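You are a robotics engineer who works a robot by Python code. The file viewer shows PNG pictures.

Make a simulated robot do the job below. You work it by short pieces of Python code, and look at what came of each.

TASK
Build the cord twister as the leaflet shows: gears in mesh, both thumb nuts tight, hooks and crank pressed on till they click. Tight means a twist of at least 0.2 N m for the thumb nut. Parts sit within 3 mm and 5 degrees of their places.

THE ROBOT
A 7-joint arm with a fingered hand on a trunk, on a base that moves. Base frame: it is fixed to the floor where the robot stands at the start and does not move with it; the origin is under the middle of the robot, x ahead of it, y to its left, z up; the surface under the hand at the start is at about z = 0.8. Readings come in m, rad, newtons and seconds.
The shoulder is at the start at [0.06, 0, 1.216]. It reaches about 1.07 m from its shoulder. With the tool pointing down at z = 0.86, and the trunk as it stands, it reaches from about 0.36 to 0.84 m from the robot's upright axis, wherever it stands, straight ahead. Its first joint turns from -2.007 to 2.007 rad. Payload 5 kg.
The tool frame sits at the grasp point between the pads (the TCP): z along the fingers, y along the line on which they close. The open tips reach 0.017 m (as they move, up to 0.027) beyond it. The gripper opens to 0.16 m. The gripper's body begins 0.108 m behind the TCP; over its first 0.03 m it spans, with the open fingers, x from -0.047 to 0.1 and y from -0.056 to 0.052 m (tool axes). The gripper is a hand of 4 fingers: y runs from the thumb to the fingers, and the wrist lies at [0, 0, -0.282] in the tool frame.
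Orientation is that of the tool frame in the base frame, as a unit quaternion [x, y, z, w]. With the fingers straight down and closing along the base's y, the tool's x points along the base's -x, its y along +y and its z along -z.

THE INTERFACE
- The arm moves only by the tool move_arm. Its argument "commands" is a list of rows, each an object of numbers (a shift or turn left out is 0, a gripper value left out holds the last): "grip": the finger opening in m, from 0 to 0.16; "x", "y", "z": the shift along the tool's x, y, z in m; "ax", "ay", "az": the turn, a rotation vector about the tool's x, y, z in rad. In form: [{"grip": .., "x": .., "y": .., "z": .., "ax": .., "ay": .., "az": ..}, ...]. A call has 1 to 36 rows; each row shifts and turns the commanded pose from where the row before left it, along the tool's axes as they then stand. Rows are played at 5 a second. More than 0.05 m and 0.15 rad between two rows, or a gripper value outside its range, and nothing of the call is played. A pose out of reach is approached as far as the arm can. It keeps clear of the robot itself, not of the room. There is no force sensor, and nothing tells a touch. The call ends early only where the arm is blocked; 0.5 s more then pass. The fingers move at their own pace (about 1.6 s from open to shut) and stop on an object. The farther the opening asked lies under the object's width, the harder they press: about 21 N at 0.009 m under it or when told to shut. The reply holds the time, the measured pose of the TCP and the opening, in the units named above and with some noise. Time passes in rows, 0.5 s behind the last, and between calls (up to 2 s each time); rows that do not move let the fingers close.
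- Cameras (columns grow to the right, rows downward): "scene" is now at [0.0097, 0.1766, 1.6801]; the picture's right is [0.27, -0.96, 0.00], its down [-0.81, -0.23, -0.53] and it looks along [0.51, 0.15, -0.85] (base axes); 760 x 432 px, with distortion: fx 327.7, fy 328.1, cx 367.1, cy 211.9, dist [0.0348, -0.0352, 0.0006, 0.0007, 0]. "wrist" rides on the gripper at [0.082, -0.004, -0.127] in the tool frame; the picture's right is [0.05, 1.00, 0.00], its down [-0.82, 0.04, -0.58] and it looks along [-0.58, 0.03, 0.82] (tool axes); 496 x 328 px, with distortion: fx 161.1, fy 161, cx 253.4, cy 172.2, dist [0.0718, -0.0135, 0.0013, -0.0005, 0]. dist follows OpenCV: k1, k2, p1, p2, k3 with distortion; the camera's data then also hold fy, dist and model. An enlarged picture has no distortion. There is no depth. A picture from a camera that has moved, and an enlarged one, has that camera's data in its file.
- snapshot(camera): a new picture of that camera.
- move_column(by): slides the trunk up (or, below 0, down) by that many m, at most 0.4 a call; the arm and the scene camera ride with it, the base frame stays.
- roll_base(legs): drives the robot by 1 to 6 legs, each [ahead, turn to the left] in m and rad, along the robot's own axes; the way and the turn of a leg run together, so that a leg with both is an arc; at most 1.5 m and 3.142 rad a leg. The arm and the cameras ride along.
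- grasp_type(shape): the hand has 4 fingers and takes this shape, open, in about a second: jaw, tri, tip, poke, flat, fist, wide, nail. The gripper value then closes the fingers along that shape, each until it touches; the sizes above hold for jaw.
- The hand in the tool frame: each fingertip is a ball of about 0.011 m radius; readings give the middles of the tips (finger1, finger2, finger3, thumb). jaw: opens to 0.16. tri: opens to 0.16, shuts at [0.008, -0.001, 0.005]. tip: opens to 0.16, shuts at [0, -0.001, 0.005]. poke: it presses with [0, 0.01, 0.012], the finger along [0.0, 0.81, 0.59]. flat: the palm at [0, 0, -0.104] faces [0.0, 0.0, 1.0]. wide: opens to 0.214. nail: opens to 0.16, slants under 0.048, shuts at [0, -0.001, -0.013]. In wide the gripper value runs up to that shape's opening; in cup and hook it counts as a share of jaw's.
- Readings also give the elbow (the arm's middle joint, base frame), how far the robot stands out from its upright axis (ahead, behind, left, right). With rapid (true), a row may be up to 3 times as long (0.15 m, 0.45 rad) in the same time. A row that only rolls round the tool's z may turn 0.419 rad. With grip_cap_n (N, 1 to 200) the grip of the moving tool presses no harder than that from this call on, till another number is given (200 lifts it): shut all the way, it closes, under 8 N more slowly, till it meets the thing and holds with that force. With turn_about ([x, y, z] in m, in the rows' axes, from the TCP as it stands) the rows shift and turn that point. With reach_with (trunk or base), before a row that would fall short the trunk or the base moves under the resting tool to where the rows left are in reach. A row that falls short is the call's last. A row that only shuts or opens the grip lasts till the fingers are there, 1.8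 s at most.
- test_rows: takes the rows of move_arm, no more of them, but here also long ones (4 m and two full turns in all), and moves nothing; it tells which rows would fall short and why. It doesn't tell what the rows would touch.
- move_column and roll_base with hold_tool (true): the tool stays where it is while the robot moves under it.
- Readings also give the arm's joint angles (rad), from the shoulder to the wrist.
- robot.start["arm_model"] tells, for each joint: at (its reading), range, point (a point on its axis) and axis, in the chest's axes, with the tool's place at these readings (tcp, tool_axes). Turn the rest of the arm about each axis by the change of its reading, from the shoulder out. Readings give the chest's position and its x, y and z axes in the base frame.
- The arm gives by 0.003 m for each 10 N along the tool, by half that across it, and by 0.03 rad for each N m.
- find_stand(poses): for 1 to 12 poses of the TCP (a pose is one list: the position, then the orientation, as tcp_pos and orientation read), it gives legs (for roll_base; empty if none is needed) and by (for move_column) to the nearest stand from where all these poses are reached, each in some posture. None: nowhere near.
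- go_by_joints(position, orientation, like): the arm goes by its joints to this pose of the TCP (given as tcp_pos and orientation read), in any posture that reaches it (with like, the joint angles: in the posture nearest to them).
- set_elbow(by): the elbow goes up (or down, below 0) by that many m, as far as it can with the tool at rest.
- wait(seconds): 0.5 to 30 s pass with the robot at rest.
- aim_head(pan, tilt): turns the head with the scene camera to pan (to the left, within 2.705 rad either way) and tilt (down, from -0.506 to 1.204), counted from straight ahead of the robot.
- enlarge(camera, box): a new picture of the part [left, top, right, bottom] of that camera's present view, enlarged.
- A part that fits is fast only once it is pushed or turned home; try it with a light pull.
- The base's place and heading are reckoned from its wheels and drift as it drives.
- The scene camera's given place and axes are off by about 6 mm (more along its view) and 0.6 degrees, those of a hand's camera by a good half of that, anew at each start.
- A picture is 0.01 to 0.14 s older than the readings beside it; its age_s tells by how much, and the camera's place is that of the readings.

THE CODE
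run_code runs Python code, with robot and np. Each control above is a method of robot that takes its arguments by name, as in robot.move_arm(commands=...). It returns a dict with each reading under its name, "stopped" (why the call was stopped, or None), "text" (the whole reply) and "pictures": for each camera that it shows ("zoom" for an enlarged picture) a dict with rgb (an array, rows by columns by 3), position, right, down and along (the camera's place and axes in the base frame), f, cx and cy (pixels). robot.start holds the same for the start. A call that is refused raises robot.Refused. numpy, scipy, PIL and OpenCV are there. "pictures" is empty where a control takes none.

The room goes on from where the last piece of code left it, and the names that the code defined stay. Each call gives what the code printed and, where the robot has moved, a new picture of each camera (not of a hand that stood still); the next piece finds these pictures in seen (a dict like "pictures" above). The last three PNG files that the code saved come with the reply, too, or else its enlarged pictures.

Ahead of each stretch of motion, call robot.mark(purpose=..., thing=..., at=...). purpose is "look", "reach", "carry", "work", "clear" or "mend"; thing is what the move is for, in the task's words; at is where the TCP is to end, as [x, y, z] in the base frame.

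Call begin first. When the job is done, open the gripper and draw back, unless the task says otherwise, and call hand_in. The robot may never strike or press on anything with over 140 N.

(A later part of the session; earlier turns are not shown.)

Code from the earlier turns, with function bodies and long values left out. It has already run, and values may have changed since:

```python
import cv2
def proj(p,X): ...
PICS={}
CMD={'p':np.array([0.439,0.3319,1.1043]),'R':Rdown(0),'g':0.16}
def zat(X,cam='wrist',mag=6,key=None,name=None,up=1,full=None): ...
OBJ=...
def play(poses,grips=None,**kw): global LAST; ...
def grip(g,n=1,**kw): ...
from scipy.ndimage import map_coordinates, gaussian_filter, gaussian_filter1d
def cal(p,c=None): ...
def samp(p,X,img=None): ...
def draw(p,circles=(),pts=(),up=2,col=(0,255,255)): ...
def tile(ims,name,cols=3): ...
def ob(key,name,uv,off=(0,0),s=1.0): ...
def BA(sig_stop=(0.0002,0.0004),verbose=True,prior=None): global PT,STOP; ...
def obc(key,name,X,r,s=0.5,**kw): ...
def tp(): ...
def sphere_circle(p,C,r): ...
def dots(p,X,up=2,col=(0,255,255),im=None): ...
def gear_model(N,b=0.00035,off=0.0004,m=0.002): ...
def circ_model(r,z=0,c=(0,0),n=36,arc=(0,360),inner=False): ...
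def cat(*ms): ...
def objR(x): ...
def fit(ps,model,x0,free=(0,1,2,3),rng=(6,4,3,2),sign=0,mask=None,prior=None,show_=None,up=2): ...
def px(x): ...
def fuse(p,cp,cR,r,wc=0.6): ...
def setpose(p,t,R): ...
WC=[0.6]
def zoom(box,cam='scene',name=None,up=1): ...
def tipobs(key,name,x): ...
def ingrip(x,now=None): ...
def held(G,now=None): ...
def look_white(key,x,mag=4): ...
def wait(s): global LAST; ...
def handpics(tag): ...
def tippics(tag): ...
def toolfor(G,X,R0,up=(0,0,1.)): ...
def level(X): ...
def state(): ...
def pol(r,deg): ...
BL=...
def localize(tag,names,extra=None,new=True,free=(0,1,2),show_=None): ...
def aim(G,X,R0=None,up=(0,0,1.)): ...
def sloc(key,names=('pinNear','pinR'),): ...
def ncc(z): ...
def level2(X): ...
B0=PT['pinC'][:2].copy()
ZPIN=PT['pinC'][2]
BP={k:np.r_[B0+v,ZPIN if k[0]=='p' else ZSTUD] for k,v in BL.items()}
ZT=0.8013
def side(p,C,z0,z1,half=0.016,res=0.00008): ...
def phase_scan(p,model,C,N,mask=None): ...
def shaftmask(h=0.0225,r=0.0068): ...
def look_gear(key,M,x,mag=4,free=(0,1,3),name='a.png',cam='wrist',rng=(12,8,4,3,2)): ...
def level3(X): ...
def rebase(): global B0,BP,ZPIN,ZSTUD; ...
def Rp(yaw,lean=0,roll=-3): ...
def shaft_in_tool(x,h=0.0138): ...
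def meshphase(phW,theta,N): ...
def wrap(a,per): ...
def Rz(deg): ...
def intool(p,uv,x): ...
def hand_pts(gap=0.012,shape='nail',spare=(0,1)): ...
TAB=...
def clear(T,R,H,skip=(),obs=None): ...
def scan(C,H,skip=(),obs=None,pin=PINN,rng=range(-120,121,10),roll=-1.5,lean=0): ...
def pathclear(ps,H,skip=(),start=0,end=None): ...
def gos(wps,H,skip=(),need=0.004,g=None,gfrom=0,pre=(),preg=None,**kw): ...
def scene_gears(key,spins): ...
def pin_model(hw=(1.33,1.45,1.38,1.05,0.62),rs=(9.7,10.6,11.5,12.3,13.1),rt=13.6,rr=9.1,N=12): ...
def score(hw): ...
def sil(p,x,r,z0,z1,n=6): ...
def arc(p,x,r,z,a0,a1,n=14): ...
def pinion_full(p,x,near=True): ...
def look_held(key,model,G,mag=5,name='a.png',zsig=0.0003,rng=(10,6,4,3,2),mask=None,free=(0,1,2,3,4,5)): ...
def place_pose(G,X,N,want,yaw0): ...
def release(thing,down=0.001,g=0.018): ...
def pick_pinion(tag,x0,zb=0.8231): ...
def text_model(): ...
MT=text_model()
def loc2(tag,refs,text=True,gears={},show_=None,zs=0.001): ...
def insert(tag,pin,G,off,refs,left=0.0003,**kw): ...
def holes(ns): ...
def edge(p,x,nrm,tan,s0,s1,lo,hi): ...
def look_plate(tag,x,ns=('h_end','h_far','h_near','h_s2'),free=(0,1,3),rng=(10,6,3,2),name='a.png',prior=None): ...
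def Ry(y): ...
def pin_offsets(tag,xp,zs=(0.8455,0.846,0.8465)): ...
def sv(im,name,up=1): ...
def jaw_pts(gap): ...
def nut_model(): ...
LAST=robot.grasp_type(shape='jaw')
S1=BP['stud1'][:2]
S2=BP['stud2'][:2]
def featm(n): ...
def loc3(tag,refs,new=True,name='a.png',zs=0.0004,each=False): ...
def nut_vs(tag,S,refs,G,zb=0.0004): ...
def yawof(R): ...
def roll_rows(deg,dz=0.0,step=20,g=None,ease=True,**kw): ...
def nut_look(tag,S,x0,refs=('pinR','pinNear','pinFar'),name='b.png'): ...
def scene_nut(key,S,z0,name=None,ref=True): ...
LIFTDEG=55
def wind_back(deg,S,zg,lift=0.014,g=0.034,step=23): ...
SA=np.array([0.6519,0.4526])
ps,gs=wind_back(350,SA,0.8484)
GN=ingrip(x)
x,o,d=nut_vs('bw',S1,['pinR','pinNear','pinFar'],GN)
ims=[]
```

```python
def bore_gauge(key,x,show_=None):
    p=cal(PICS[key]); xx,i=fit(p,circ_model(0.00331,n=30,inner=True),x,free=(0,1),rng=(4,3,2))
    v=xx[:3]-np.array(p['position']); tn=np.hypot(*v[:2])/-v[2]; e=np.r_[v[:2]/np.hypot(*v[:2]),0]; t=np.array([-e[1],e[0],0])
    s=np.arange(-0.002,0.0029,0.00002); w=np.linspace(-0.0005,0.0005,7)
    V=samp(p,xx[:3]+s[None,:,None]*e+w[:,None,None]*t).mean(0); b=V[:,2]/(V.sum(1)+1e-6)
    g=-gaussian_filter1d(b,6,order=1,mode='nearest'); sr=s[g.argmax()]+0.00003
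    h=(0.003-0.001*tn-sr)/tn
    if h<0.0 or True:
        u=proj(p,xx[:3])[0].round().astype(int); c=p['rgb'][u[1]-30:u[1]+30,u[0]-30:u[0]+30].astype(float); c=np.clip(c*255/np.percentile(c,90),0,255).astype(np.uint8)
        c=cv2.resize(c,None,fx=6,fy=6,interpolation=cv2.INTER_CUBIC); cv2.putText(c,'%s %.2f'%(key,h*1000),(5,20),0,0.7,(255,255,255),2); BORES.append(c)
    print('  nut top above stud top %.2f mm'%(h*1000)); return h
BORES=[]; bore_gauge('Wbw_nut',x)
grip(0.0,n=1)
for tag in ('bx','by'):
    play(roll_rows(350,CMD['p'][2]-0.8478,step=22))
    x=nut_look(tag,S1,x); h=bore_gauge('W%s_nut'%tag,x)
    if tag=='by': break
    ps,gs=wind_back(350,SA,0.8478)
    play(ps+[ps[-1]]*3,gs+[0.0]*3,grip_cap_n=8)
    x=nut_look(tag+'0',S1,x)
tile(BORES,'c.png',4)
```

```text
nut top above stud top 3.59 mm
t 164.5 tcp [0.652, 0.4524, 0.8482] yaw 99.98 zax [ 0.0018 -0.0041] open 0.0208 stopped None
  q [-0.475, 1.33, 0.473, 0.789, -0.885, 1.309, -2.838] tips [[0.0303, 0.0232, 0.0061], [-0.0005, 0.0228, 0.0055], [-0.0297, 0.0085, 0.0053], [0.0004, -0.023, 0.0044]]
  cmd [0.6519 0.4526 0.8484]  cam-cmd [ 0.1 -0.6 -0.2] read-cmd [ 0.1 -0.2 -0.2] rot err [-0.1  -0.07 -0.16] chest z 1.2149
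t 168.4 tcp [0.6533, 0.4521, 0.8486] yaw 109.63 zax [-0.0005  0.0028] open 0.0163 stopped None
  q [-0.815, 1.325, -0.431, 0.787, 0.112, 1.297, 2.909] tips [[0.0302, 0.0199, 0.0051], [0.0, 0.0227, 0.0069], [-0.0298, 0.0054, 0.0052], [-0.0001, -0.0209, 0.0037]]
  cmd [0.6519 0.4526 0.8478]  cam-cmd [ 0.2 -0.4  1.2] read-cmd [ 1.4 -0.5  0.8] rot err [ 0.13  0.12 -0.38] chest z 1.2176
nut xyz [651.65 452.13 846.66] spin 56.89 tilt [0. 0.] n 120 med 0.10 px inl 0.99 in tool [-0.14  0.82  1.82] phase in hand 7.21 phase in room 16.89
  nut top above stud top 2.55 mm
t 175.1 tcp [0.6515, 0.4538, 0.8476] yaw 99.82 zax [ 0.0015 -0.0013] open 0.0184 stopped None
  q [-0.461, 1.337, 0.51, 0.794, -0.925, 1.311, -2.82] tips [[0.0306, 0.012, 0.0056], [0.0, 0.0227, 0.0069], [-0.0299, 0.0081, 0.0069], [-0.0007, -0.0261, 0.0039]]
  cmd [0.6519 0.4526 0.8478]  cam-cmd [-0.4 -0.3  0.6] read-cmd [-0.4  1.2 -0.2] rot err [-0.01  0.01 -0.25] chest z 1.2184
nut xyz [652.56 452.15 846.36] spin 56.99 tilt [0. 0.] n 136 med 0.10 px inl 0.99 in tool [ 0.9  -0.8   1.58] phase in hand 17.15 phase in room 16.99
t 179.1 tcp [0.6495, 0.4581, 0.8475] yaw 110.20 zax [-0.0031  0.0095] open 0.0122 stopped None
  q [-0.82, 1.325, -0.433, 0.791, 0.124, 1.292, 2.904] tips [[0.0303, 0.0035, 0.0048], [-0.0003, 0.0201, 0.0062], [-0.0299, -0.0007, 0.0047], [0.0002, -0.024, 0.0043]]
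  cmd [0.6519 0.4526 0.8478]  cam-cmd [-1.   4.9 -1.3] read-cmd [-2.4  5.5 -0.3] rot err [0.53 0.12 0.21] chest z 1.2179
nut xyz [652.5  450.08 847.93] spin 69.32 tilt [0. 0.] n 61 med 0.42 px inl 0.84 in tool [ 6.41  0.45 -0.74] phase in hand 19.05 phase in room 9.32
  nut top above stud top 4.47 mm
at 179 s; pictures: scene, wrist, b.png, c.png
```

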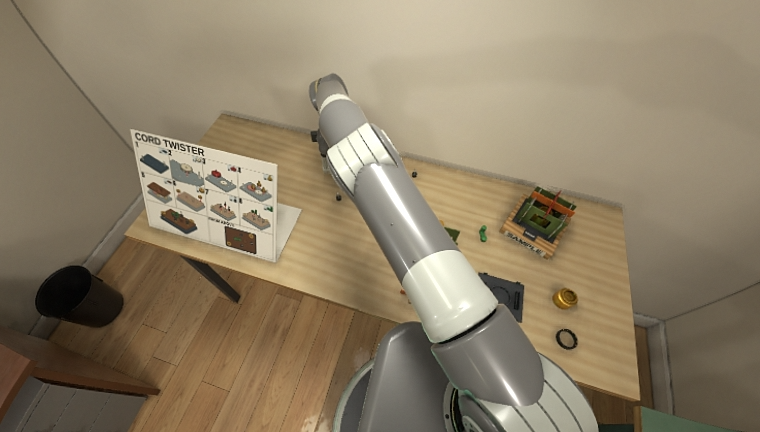

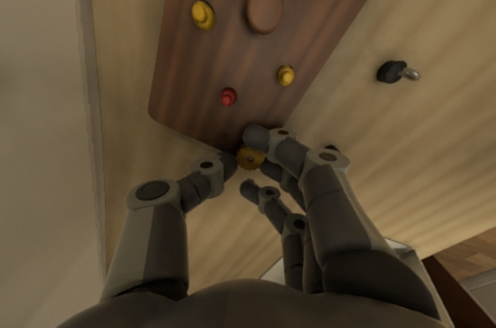

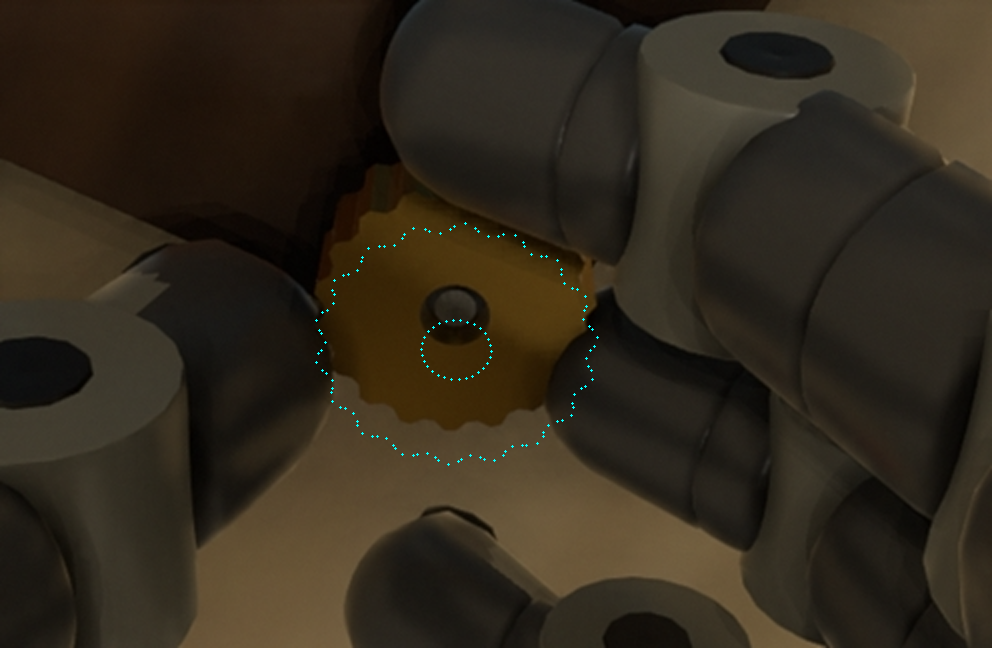

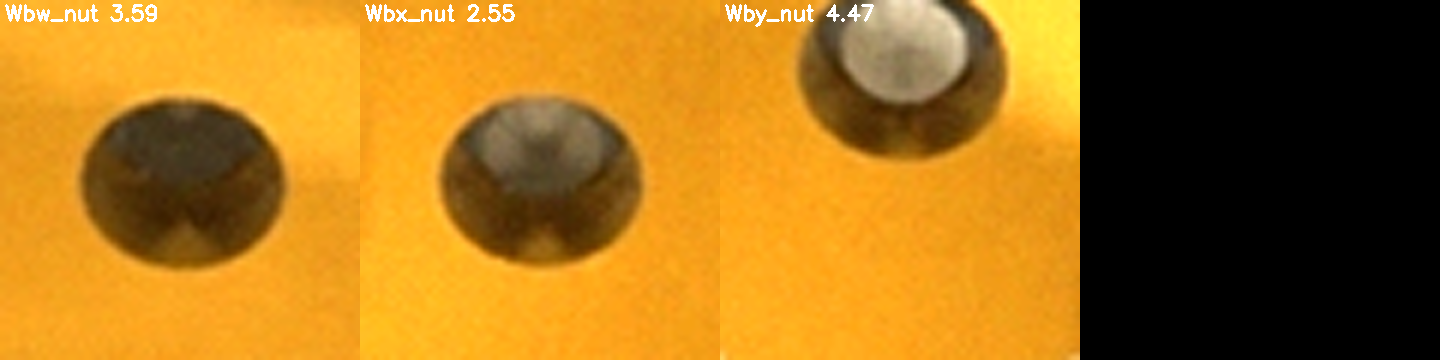

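```python
print(LAST['text'])
full=robot.snapshot(camera='wrist')['pictures']['wrist']; ps=[];ms={};ims=[]
for n in ('pinR','pinNear','pinFar'):
    z=zat(np.r_[BP[n][:2],0.84],key='Wby_'+n,full=full); p=cal(z); ps.append(p); ms[id(p)]=featm(n)
    xx,i=fit(p,ms[id(p)],np.r_[B0,ZPIN,0],free=(0,1),rng=(30,20,12,9,6,4,3,2),show_=ims,up=1.4); print('  ',n,((xx[:2]-B0)*1000).round(2),i)
x0=np.r_[S1,0.8455,0,0,0]
p=cal(PICS['Wby_nut']); xx,i=fit(p,circ_model(0.00331,n=30,inner=True),x0,free=(0,1),rng=(10,6,4,3,2),show_=ims,up=1.4); print(px(xx),i)
tile([np.clip(i*1.5,0,255).astype(np.uint8) for i in ims],'a.png',2)
x=nut_look('by',S1,xx); bore_gauge('Wby_nut',x)
```

```text
t: 179.1
tcp_pos: [0.6495, 0.4581, 0.8475]
orientation: [0.82, -0.572, -0.004, -0.003]
opening: 0.0122
shape: jaw
fingertips: [[0.0303, 0.0035, 0.0048], [-0.0003, 0.0201, 0.0062], [-0.0299, -0.0007, 0.0047], [0.0002, -0.024, 0.0043]]
joint angles: [-0.82, 1.325, -0.433, 0.791, 0.124, 1.292, 2.904]
elbow: [0.3327, 0.27, 1.2762]
joints allow a turn about the tool's z of: [0.175, -6.283]
trunk travel left (down, up): [-0.825, 0.165]
robot x, y, heading: [-0.0015, 0.0032, 0.006]
stands out: [0.73, 0.302, 0.517, 0.345]
chest position: [0.0, 0.0006, 1.2179]
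chest axes: [[1.0, 0.001, -0.0001], [-0.001, 1.0, -0.0006], [0.0001, 0.0006, 1.0]]
head pan, tilt: [0.276, 1.007]
   pinR [-0.43 -3.76] n 11 med 0.59 px inl 0.64
   pinNear [ 0.4  -2.36] n 9 med 0.21 px inl 0.89
   pinFar [-0.   -0.53] n 7 med 0.40 px inl 0.71
xyz [651.39 454.04 845.5 ] spin 0.00 tilt [0. 0.] n 5 med 0.37 px inl 0.80
nut xyz [651.25 453.32 844.66] spin 6.52 tilt [0. 0.] n 45 med 0.44 px inl 0.80 in tool [2.95 0.5  2.56] phase in hand 16.26 phase in room 6.52
  nut top above stud top 6.34 mm
at 179 s; pictures: a.png, b.png
```

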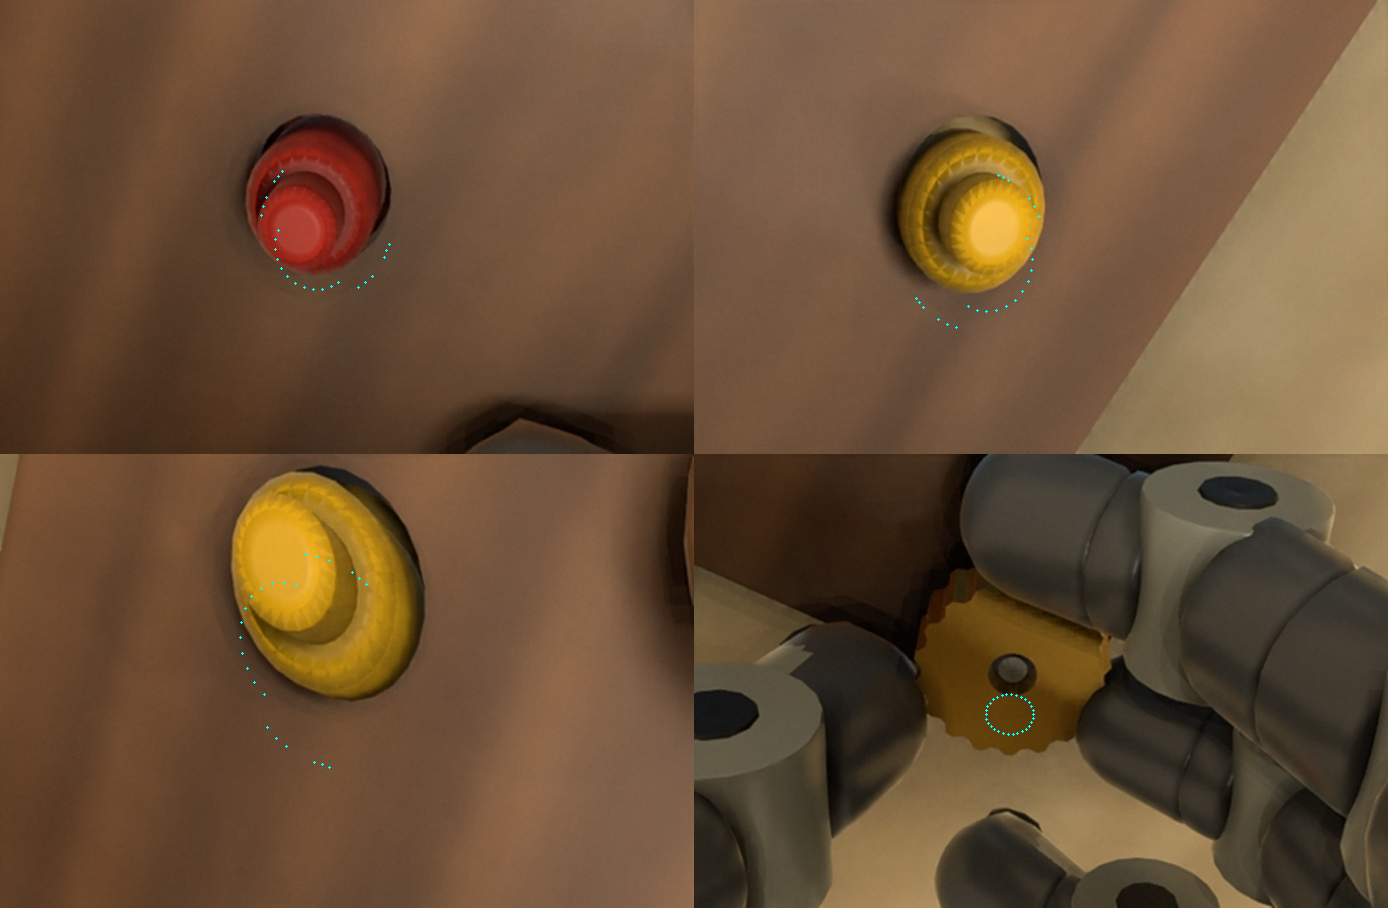

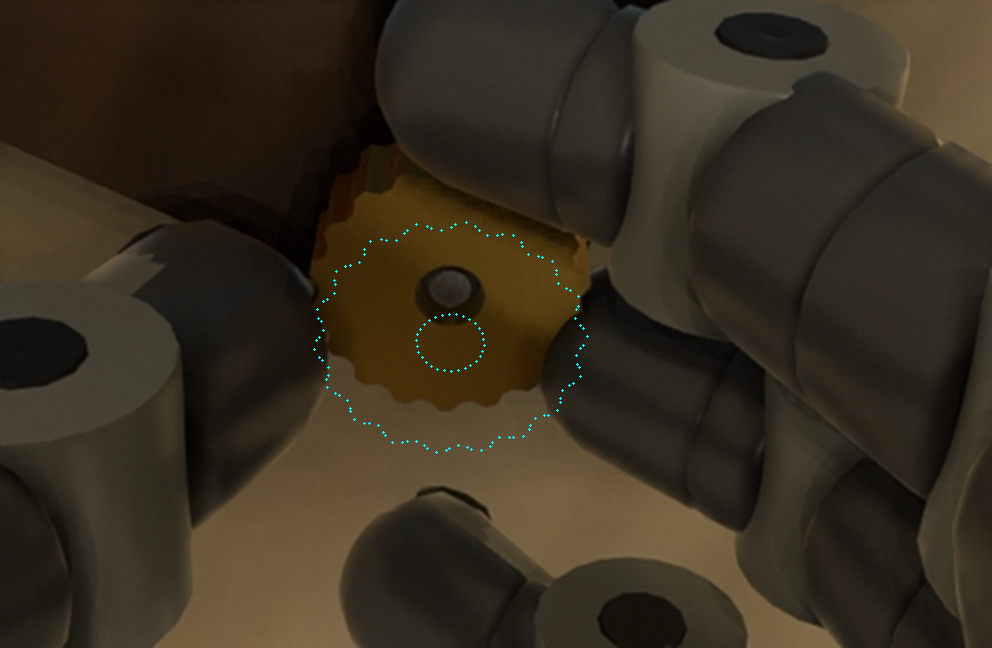

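```python
ims=[]
def best_fit(p,m,x0,R=0.008,step=0.002,**kw):
    best=None
    for a in np.arange(-R,R+1e-9,step):
        for b in np.arange(-R,R+1e-9,step):
            y=np.array(x0,float); y[:2]+=[a,b]
            try: xx,i=fit(p,m,y,free=(0,1),rng=(7,4,2))
            except Exception: continue
            sc=float(i.split()[-1])*int(i.split()[1])
            if np.isfinite(sc) and (best is None or sc>best[0]): best=(sc,xx,i)
    return fit(p,m,best[1],rng=(2,2),**{'free':(0,1),**kw})
import warnings; warnings.filterwarnings('ignore')
Q=[]
for n in ('pinR','pinNear','pinFar'):
    p=cal(PICS['Wby_'+n]); xx,i=best_fit(p,featm(n),np.r_[B0+[0,-0.005],ZPIN,0],R=0.004,show_=ims,up=1.4); print('  ',n,((xx[:2]-B0)*1000).round(2),i)
p=cal(PICS['Wby_nut']); xx,i=best_fit(p,circ_model(0.00331,n=30,inner=True),np.r_[S1+[0,-0.005],0.8455,0,0,0],R=0.004,show_=ims,up=1.4); print(px(xx),i,(xx[:2]-S1)*1000)
tile([np.clip(i*1.5,0,255).astype(np.uint8) for i in ims],'a.png',2)
x=xx; bore_gauge('Wby_nut',x)
z=zat(OBJ['hook2'],key='Wby_hook2'); 
for k in ('Wbh_hook2','Wby_hook2'):
    p=cal(PICS[k]); print(k,best_fit(p,lambda p,x:arc(p,x,0.0075,0,-75,75,16),np.r_[OBJ['hook2'][:2],ZT,0,0,0],R=0.004)[0][:2]*1000)
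tile([cv2.resize(PICS[k]['rgb'],None,fx=1.4,fy=1.4) for k in ('Wbh_hook2','Wby_hook2')]+[cv2.resize(BORES[-1],(694,454))],'b.png',2)
```

```text
pinR [ 1.5  -4.99] n 24 med 0.50 px inl 0.71
   pinNear [ 1.72 -4.83] n 19 med 0.41 px inl 0.89
   pinFar [ 1.41 -4.69] n 22 med 0.29 px inl 0.86
xyz [653.53 447.95 845.5 ] spin 0.00 tilt [0. 0.] n 30 med 0.05 px inl 1.00 [ 1.5554 -4.8825]
  nut top above stud top 1.77 mm
Wbh_hook2 [563.9835 340.6875]
Wby_hook2 [563.1004 340.8216]
at 179 s; pictures: a.png, b.png
```

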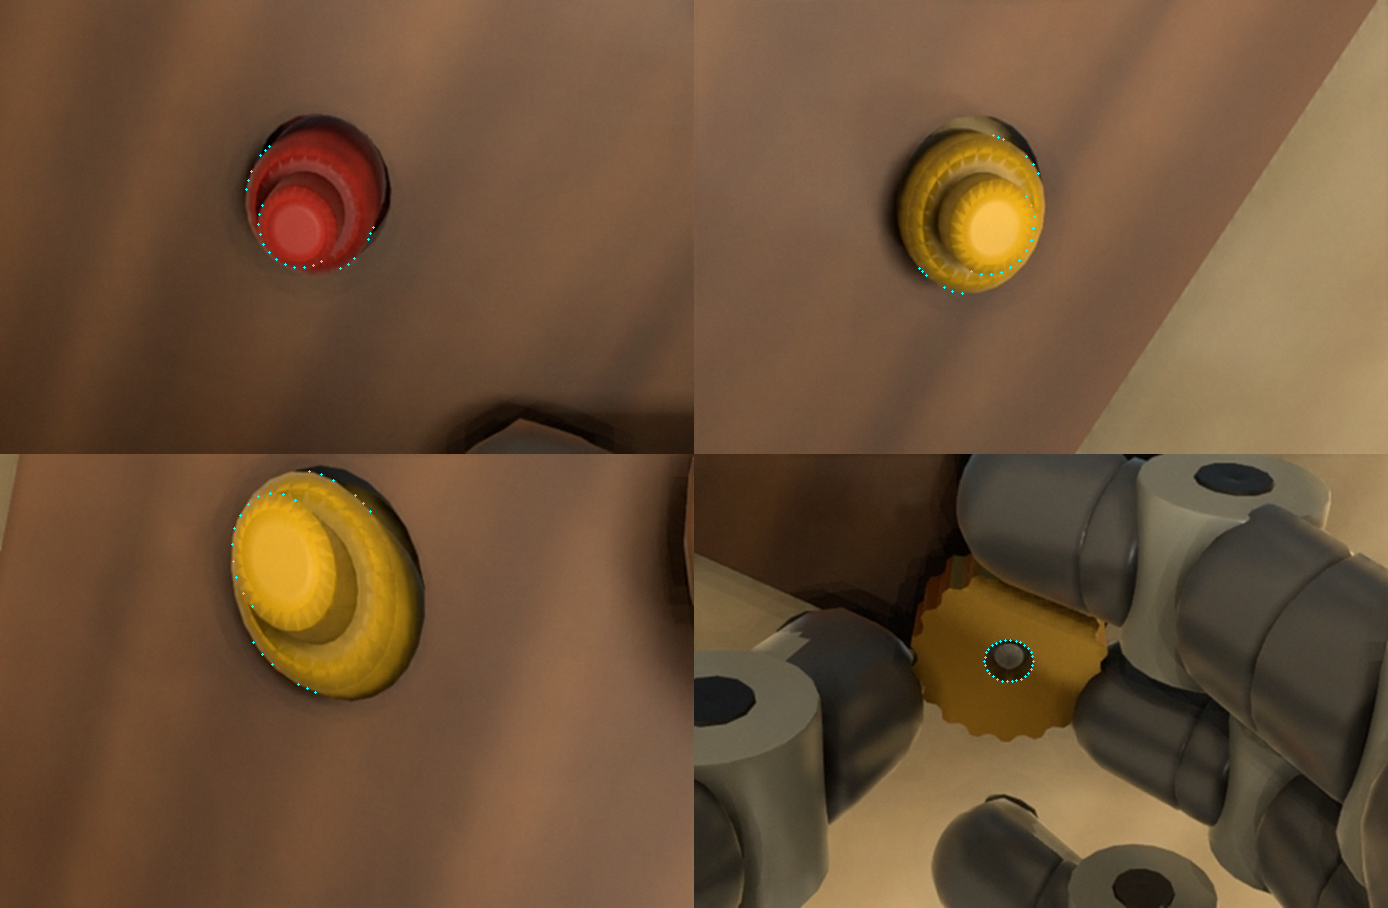

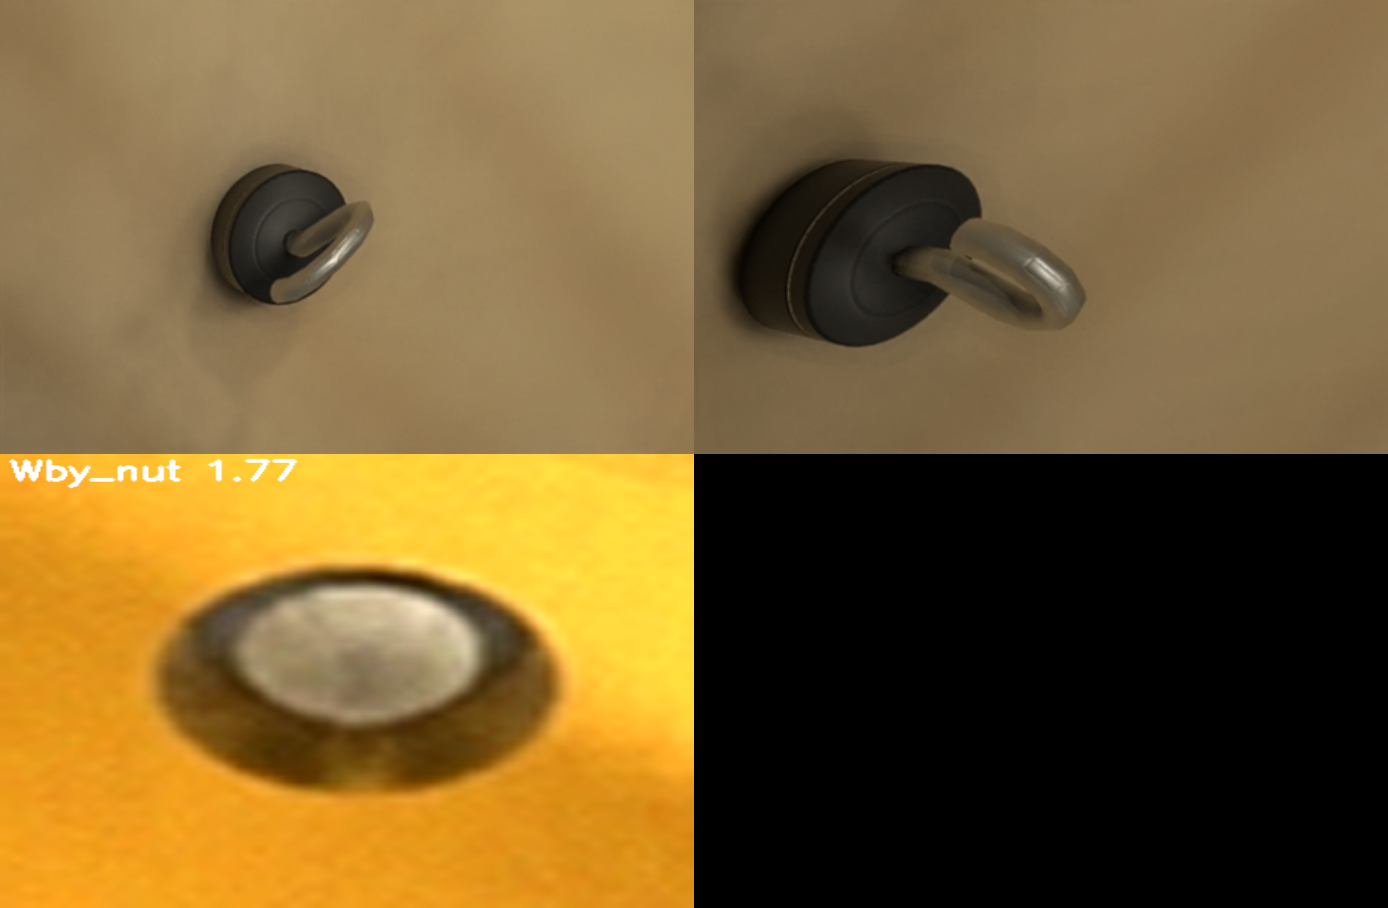

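```python
print([k for k in PICS if 'hook' in k])
ims=[]
for k in ('Wbg_hook1','Wbg_hook3','Wbh_hook2','Wby_hook2','Wbh_hook1','Wbh_hook3'):
    if PICS.get(k) is None: continue
    n=k.split('_')[1]; p=cal(PICS[k]); ims.append(np.clip(side(p,np.array(OBJ[n]),ZT-0.004,ZT+0.04,half=0.014,res=0.00007)*1.8,0,255).astype(np.uint8))
tile(ims,'a.png',3)
```

```text
['Wa_hook1', 'Wa_hook2', 'Wa_hook3', 'Wb_hook1', 'Wb_hook2', 'Wb_hook3', 'Wc_hook3', 'Wp_hook2', 'Wp_hook3', 'Ws_hook2', 'Waq_hook1', 'Was_hook2', 'Was_hook3', 'Wau_hook3', 'Wbc_hook2', 'Wbg_hook1', 'Wbg_hook3', 'Wbh_hook2', 'Wbh_hook1', 'Wbh_hook3', 'Wby_hook2']
at 179 s; pictures: a.png
```

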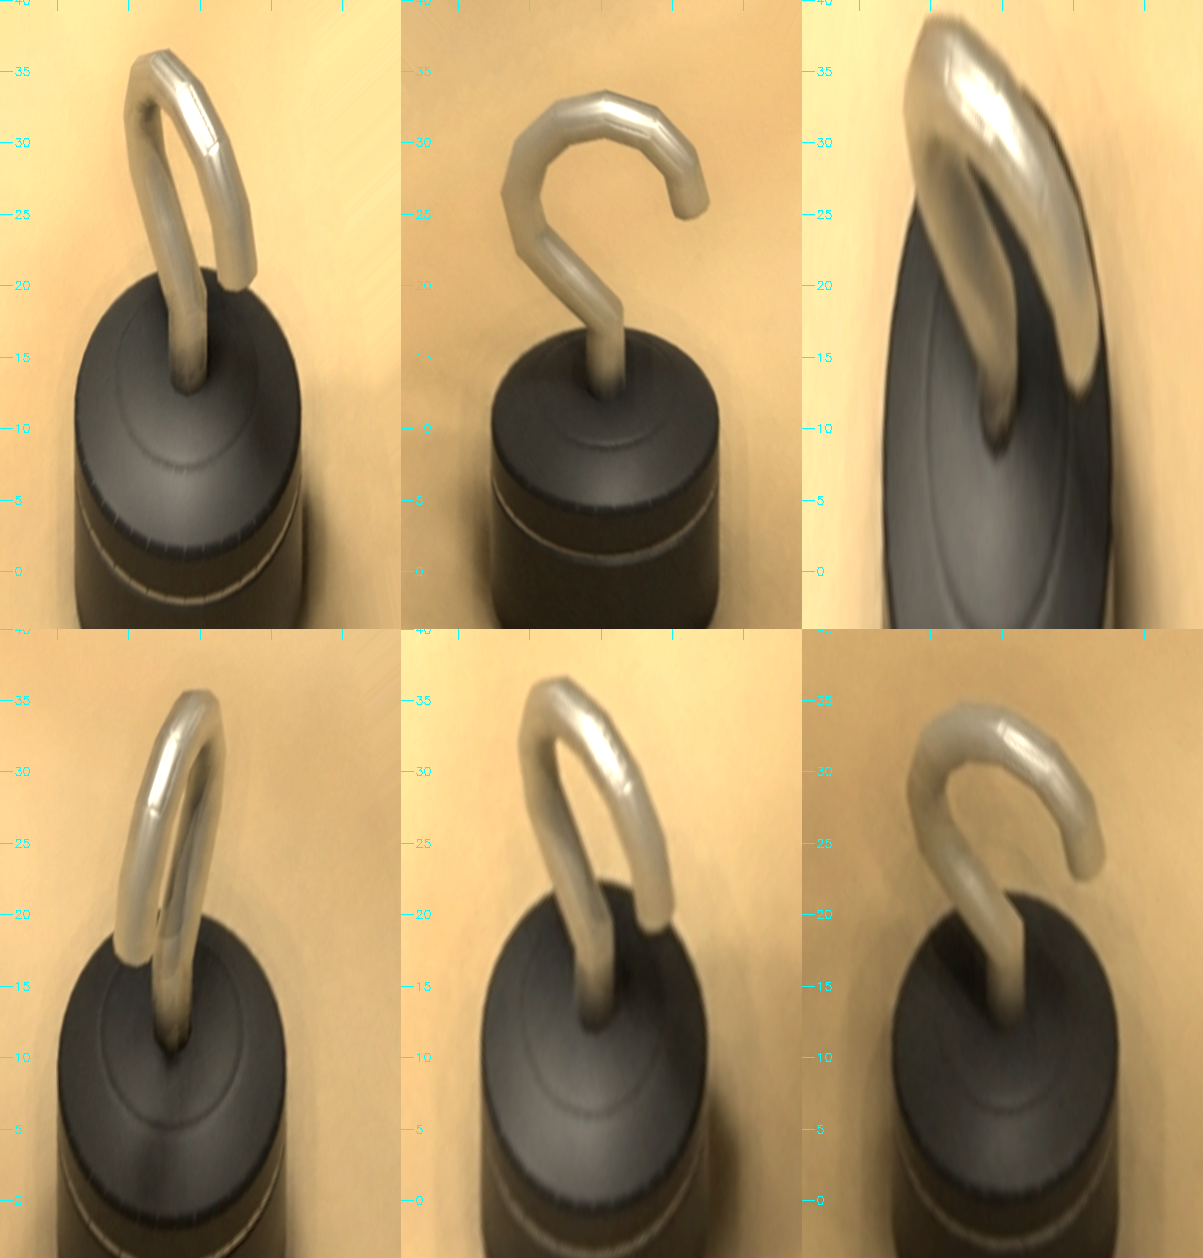

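```python
robot.mark(purpose='mend',thing='thumb nut',at=CMD['p'].tolist())
grip(0.036,n=1,grip_cap_n=8)
def hookm(p,x,r=0.008,h=0.011):
    return cat(circ_model(r-0.0001,h,n=36),arc(p,x,r,0.0001,-70,70,14),sil(p,x,r,0.002,h-0.002,4),arc(p,x,r,0.008,-60,60,8))
full=robot.snapshot(camera='wrist')['pictures']['wrist']; ims=[]
for n in ('pinR','pinNear','pinFar'):
    z=zat(np.r_[BP[n][:2]+[0,-0.003],0.84],key='Wbz_'+n,full=full); p=cal(z)
    xx,i=best_fit(p,featm(n),np.r_[B0+[0,-0.003],ZPIN,0],R=0.004); print('  ',n,((xx[:2]-B0)*1000).round(2),i)
zat(OBJ['hook2'],key='Wbz_hook2',full=full)
for k in ('Wp_hook2','Was_hook2','Wbh_hook2','Wby_hook2','Wbz_hook2'):
    p=cal(PICS[k]); xx,i=best_fit(p,hookm,np.r_[OBJ['hook2'][:2],ZT,0,0,0],R=0.002,show_=ims,up=1); print(k,px(xx),i)
zat(np.r_[S1,0.845],key='Wbz_nut',full=full,mag=5)
p=cal(PICS['Wbz_nut']); xx,i=best_fit(p,circ_model(0.00331,n=30,inner=True),np.r_[S1+[0,-0.003],0.8455,0,0,0],R=0.004,show_=ims,up=1); print(px(xx),i,(xx[:2]-S1)*1000)
tile([np.clip(i*1.5,0,255).astype(np.uint8) for i in ims],'a.png',3)
x=nut_look('bz',S1,xx); bore_gauge('Wbz_nut',x)
```

```text
t 180.1 tcp [0.6513, 0.4536, 0.8479] yaw 109.79 zax [-0.0021  0.0039] open 0.0383 stopped None
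  q [-0.819, 1.326, -0.436, 0.791, 0.12, 1.297, 2.906] tips [[0.0298, 0.0285, 0.0055], [0.0002, 0.029, 0.006], [-0.0297, 0.0275, 0.0065], [0.0005, -0.0339, 0.0036]]
  cmd [0.6519 0.4526 0.8478]  cam-cmd [-2.5  1.4 -0.1] read-cmd [-0.6  1.   0.1] rot err [ 0.25  0.22 -0.29] chest z 1.2179
   pinR [ 0.43 -3.86] n 24 med 0.29 px inl 0.83
   pinNear [ 3.66 -3.53] n 19 med 0.47 px inl 0.84
   pinFar [ 1.27 -1.32] n 14 med 0.33 px inl 0.79
Wp_hook2 xyz [565.76 343.5  801.3 ] spin 0.00 tilt [0. 0.] n 59 med 0.39 px inl 0.63
Was_hook2 xyz [566.5  344.61 801.3 ] spin 0.00 tilt [0. 0.] n 55 med 0.99 px inl 0.47
Wbh_hook2 xyz [566.28 343.3  801.3 ] spin 0.00 tilt [0. 0.] n 61 med 0.40 px inl 0.67
Wby_hook2 xyz [567.69 341.94 801.3 ] spin 0.00 tilt [0. 0.] n 57 med 0.55 px inl 0.61
Wbz_hook2 xyz [566.04 343.27 801.3 ] spin 0.00 tilt [0. 0.] n 57 med 0.77 px inl 0.53
xyz [652.36 449.38 845.5 ] spin 0.00 tilt [0. 0.] n 30 med 0.10 px inl 1.00 [ 0.3892 -3.4526]
nut xyz [652.44 449.11 845.89] spin -9.46 tilt [0. 0.] n 137 med 0.11 px inl 0.99 in tool [ 4.62 -0.07  1.89] phase in hand 0.74 phase in room 10.54
  nut top above stud top 1.75 mm
at 180 s; pictures: scene, wrist, a.png, b.png
```

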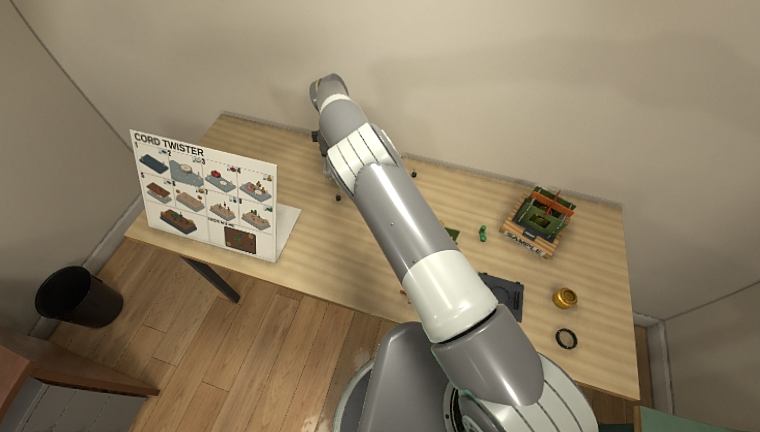

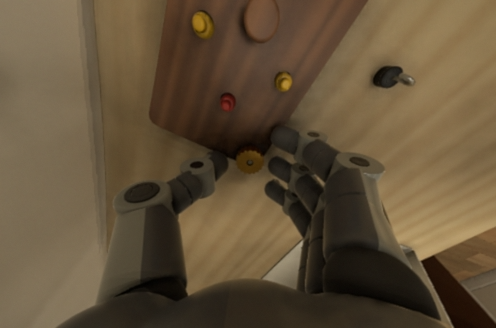

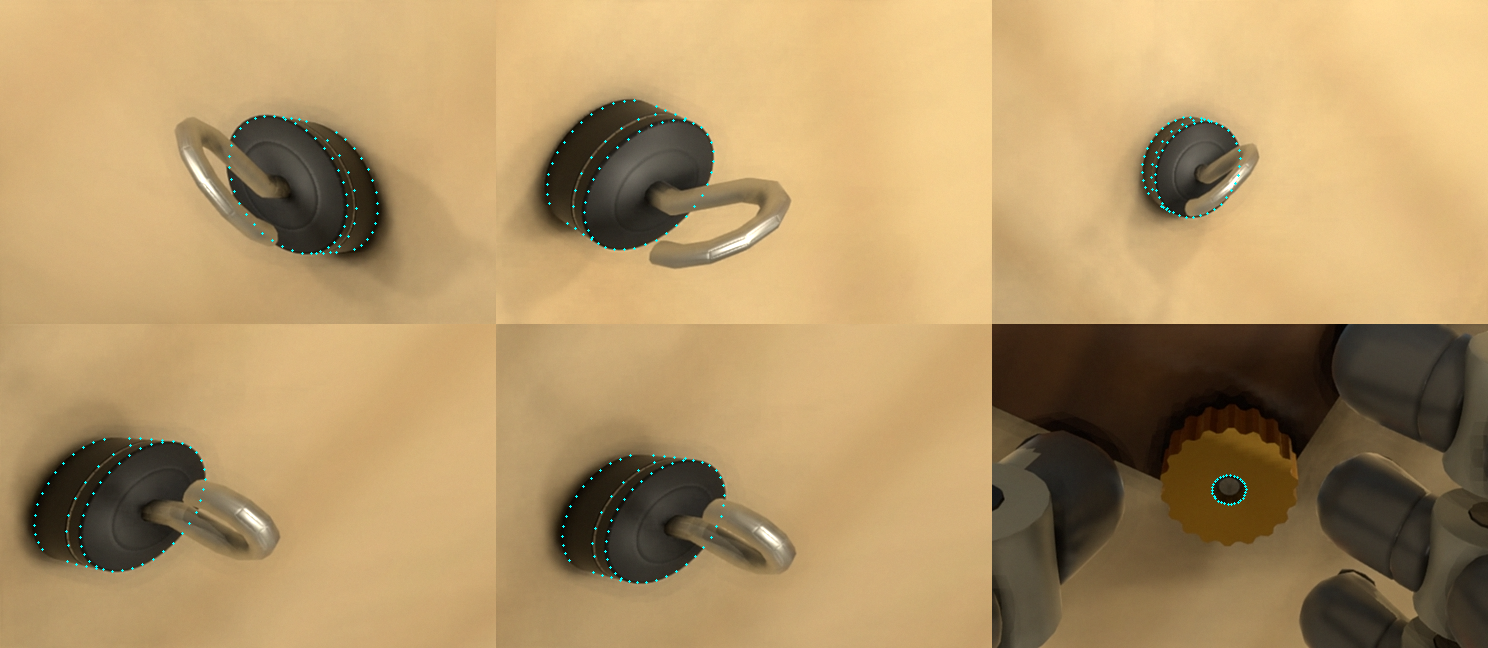

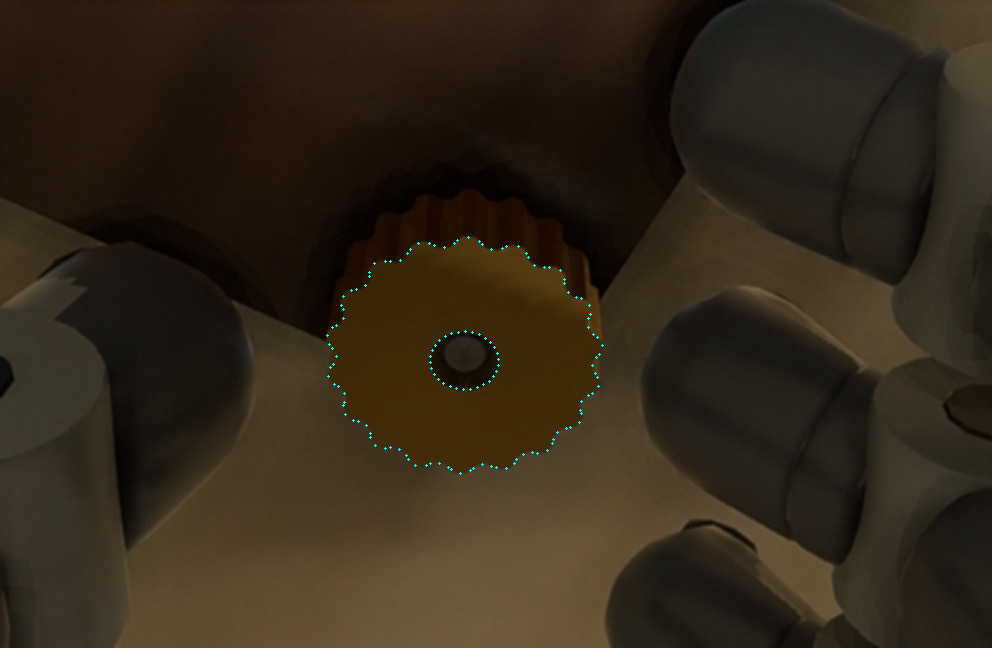

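```python
BL0={k:v.copy() for k,v in BL.items()}; MT0=(MT[0].copy(),MT[1].copy()); BTH=0.0; B00=B0.copy()
def rebase2(Bn,th):
    global B0,BTH,MT,S1,S2
    B0=np.array(Bn[:2],float); BTH=th; Q=Rz(th)
    for k in BL0:
        BL[k]=Q[:2,:2]@BL0[k]; BP[k]=np.r_[B0+BL[k],BP[k][2]]
    MT=(MT0[0]@Q.T,MT0[1]@Q.T); S1=BP['stud1'][:2].copy(); S2=BP['stud2'][:2].copy()
    for k,n in (('stud1','stud1'),('stud2','stud2'),('red','pinR'),('pinFar','pinFar'),('pinEnd','pinEnd'),('pinNear','pinNear'),('knob','pinC')):
        TAB[k]=(BP[n][0],BP[n][1])+tuple(TAB[k][2:])
rebase2(B00+[0.0004,-0.0035],0)
d=loc3('bz',['pinR','pinNear','pinFar'],new=False,each=True)
p=cal(PICS['Wbz_nut']); print((fit(p,circ_model(0.00331,n=30,inner=True),np.r_[S1,0.8457,0,0,0],free=(0,1))[0][:2]-S1)*1000)
# finer obstacle set: shoulder and pin separately
def obs_fine():
    o={k:v for k,v in TAB.items() if k not in ('red','pinFar','pinEnd','pinNear')}
    for k in ('red','pinFar','pinEnd','pinNear'):
        o[k]=TAB[k][:2]+(0.006,0.838); o[k+'_top']=TAB[k][:2]+(0.0035,0.846)
    return o
def jaw2(gap,y13=None):
    H=jaw_pts(gap)
    if y13 is not None:
        H2=jaw_pts(2*(y13-0.0155)+0.009); m=(np.abs(np.abs(H[:,0])-0.03)<1e-6); H[m]=H2[m]
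    return H
def nutpose(S,yaw,zt,roll=0,c=(0,-0.0003,0.005)):
    R=Rp(yaw,0,roll); return np.r_[S,zt]-R@np.array(c),R
for nm,H in (('open',jaw2(0.034)),('shut',jaw2(0.025,0.005)),('far',jaw2(0.025,-0.02))):
    print(nm,[(y,round(c[0]*1000,1),c[1]) for y in range(-80,-211,-10) for c in [clear(*nutpose(S1,y,0.8413,-4),H,skip=('stud1',),obs=obs_fine())]])
```

```text
pinR [ 0.03 -0.36] n 24 med 0.29 px inl 0.83
   pinNear [-0.48 -0.21] n 22 med 0.95 px inl 0.45
   pinFar [-0.09 -0.32] n 23 med 0.23 px inl 0.78
base seen shifted by mm [ 0.03 -0.32 -0.23] n 67 med 0.31 px inl 0.75
[ 0.01  -0.095]
open [(-80, np.float64(-0.8), 'red'), (-90, np.float64(-4.3), 'red_top'), (-100, np.float64(-5.1), 'red_top'), (-110, np.float64(-1.0), 'red_top'), (-120, np.float64(5.7), 'red_top'), (-130, np.float64(3.4), 'red_top'), (-140, np.float64(2.5), 'red_top'), (-150, np.float64(5.0), 'red_top'), (-160, np.float64(2.3), 'red_top'), (-170, np.float64(-3.5), 'red_top'), (-180, np.float64(-5.7), 'red_top'), (-190, np.float64(-2.5), 'red'), (-200, np.float64(1.7), 'red'), (-210, np.float64(7.8), 'red')]
shut [(-80, np.float64(6.2), 'red_top'), (-90, np.float64(7.4), 'red_top'), (-100, np.float64(10.1), 'red_top'), (-110, np.float64(14.3), 'red_top'), (-120, np.float64(9.5), 'red_top'), (-130, np.float64(6.3), 'red_top'), (-140, np.float64(5.6), 'red_top'), (-150, np.float64(7.6), 'red_top'), (-160, np.float64(11.8), 'red_top'), (-170, np.float64(12.1), 'red_top'), (-180, np.float64(8.6), 'red_top'), (-190, np.float64(6.6), 'red_top'), (-200, np.float64(6.1), 'red_top'), (-210, np.float64(6.5), 'red')]
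far [(-80, np.float64(20.0), 'red_top'), (-90, np.float64(23.1), 'red_top'), (-100, np.float64(19.7), 'red'), (-110, np.float64(14.3), 'red_top'), (-120, np.float64(9.5), 'red_top'), (-130, np.float64(6.3), 'red_top'), (-140, np.float64(5.6), 'red_top'), (-150, np.float64(7.6), 'red_top'), (-160, np.float64(11.8), 'red_top'), (-170, np.float64(17.0), 'red_top'), (-180, np.float64(18.4), 'pinNear_top'), (-190, np.float64(19.9), 'pinNear_top'), (-200, np.float64(18.5), 'red_top'), (-210, np.float64(15.8), 'red_top')]
at 180 s; pictures: a.png
```

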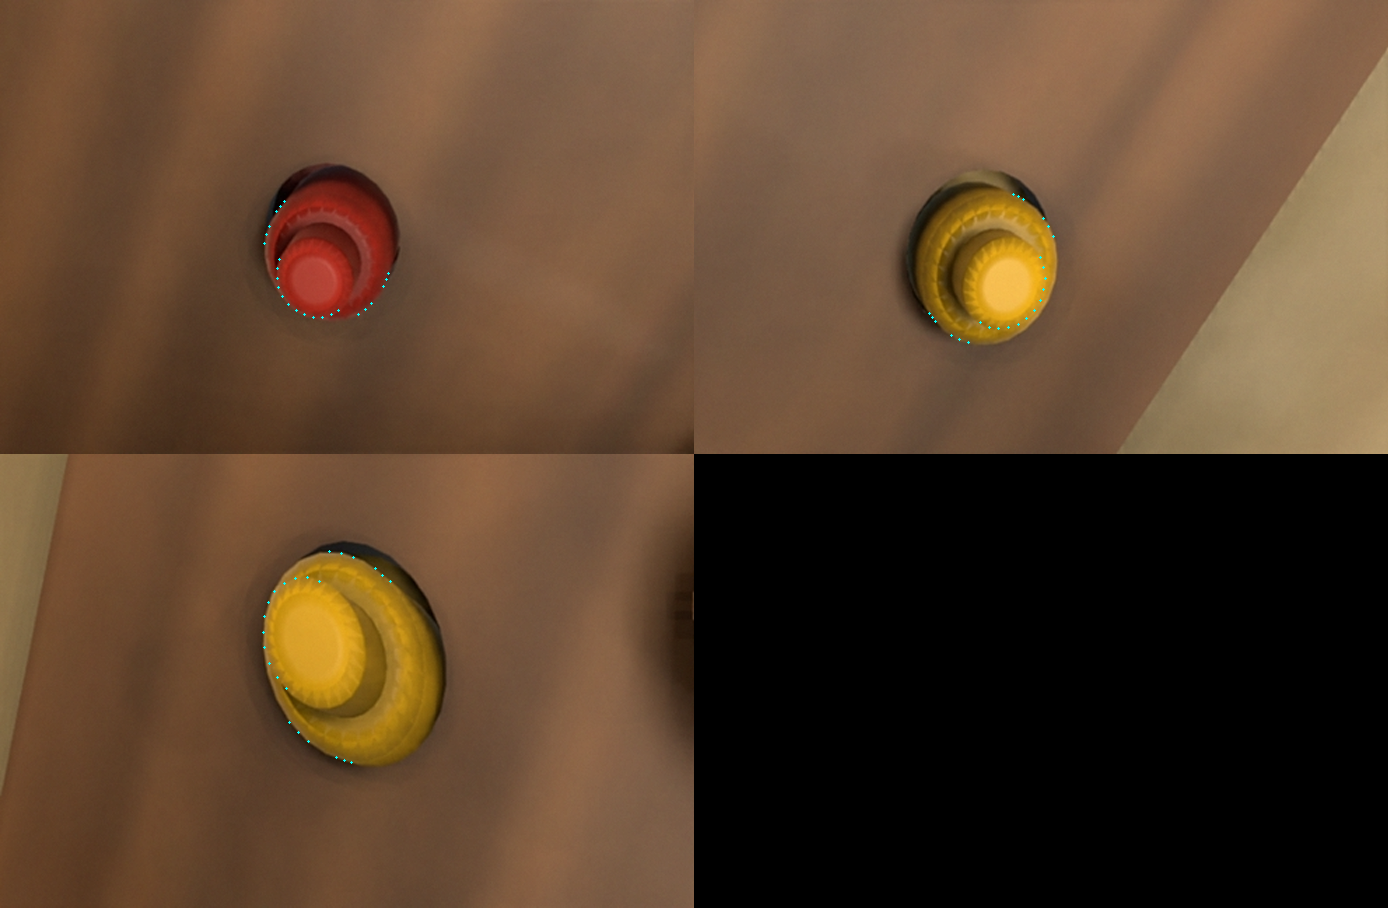

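```python
rebase2(B0+[0.0001,-0.0001],0)
robot.mark(purpose='work',thing='thumb nut',at=np.r_[S1,0.8465].tolist())
p0,R0=CMD['p'].copy(),CMD['R'].copy(); y0=yawof(R0)-360; print(y0)
pe,Re=nutpose(S1,-122,0.8415,-4)
top=np.r_[S1,0.864]; y1=-146
ps=[((p0+top)/2,R0@Rz(-4)),(top,R0@Rz(-12))]
n=4; ps+=[(top,R0@Rz(-12-(y1-y0-12)*(j+1)/n)) for j in range(n)]
ps+=[nutpose(S1,-139,0.858,-1.5),nutpose(S1,-132,0.855,-3),nutpose(S1,-125,0.849,-4),nutpose(S1,-122,0.844,-4),(pe,Re)]
print([(round(yawof(Q)),round(c[0]*1000,1),c[1]) for p_,Q in ps for c in [clear(p_,Q,jaw2(0.034),skip=('stud1',),obs=obs_fine())]])
WC[0]=0.3
play(ps,[0.034]*len(ps))
x=nut_look('ca',S1,np.r_[S1,0.8457,0,0,0])
```

```text
-249.89999999999998
[(114, np.float64(21.6), 'pinNear'), (122, np.float64(19.3), 'pinNear_top'), (145, np.float64(16.0), 'red_top'), (168, np.float64(5.1), 'red_top'), (-169, np.float64(7.8), 'red_top'), (-146, np.float64(13.6), 'red_top'), (-139, np.float64(12.8), 'red_top'), (-132, np.float64(11.7), 'red_top'), (-125, np.float64(9.6), 'red_top'), (-122, np.float64(7.9), 'red_top'), (-122, np.float64(6.4), 'red_top')]
t 182.6 tcp [0.6527, 0.4487, 0.8466] yaw -122.19 zax [ 0.0535 -0.039 ] open 0.0333 stopped None
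  q [-0.691, 1.265, -0.044, 0.85, -0.351, 1.182, 0.93] tips [[0.0299, 0.027, 0.0064], [-0.0007, 0.0273, 0.0072], [-0.0297, 0.0271, 0.0059], [0.0007, -0.0301, 0.0045]]
  cmd [0.6524 0.4493 0.8465]  cam-cmd [ 0.2 -1.   0.3] read-cmd [ 0.3 -0.6  0.1] rot err [-0.04  0.22 -0.2 ] chest z 1.2187
nut xyz [652.21 449.94 846.34] spin 10.52 tilt [0. 0.] n 138 med 0.09 px inl 0.97 in tool [ 0.83 -0.99  0.26] phase in hand 12.72 phase in room 10.52
at 183 s; pictures: scene, wrist, b.png
```

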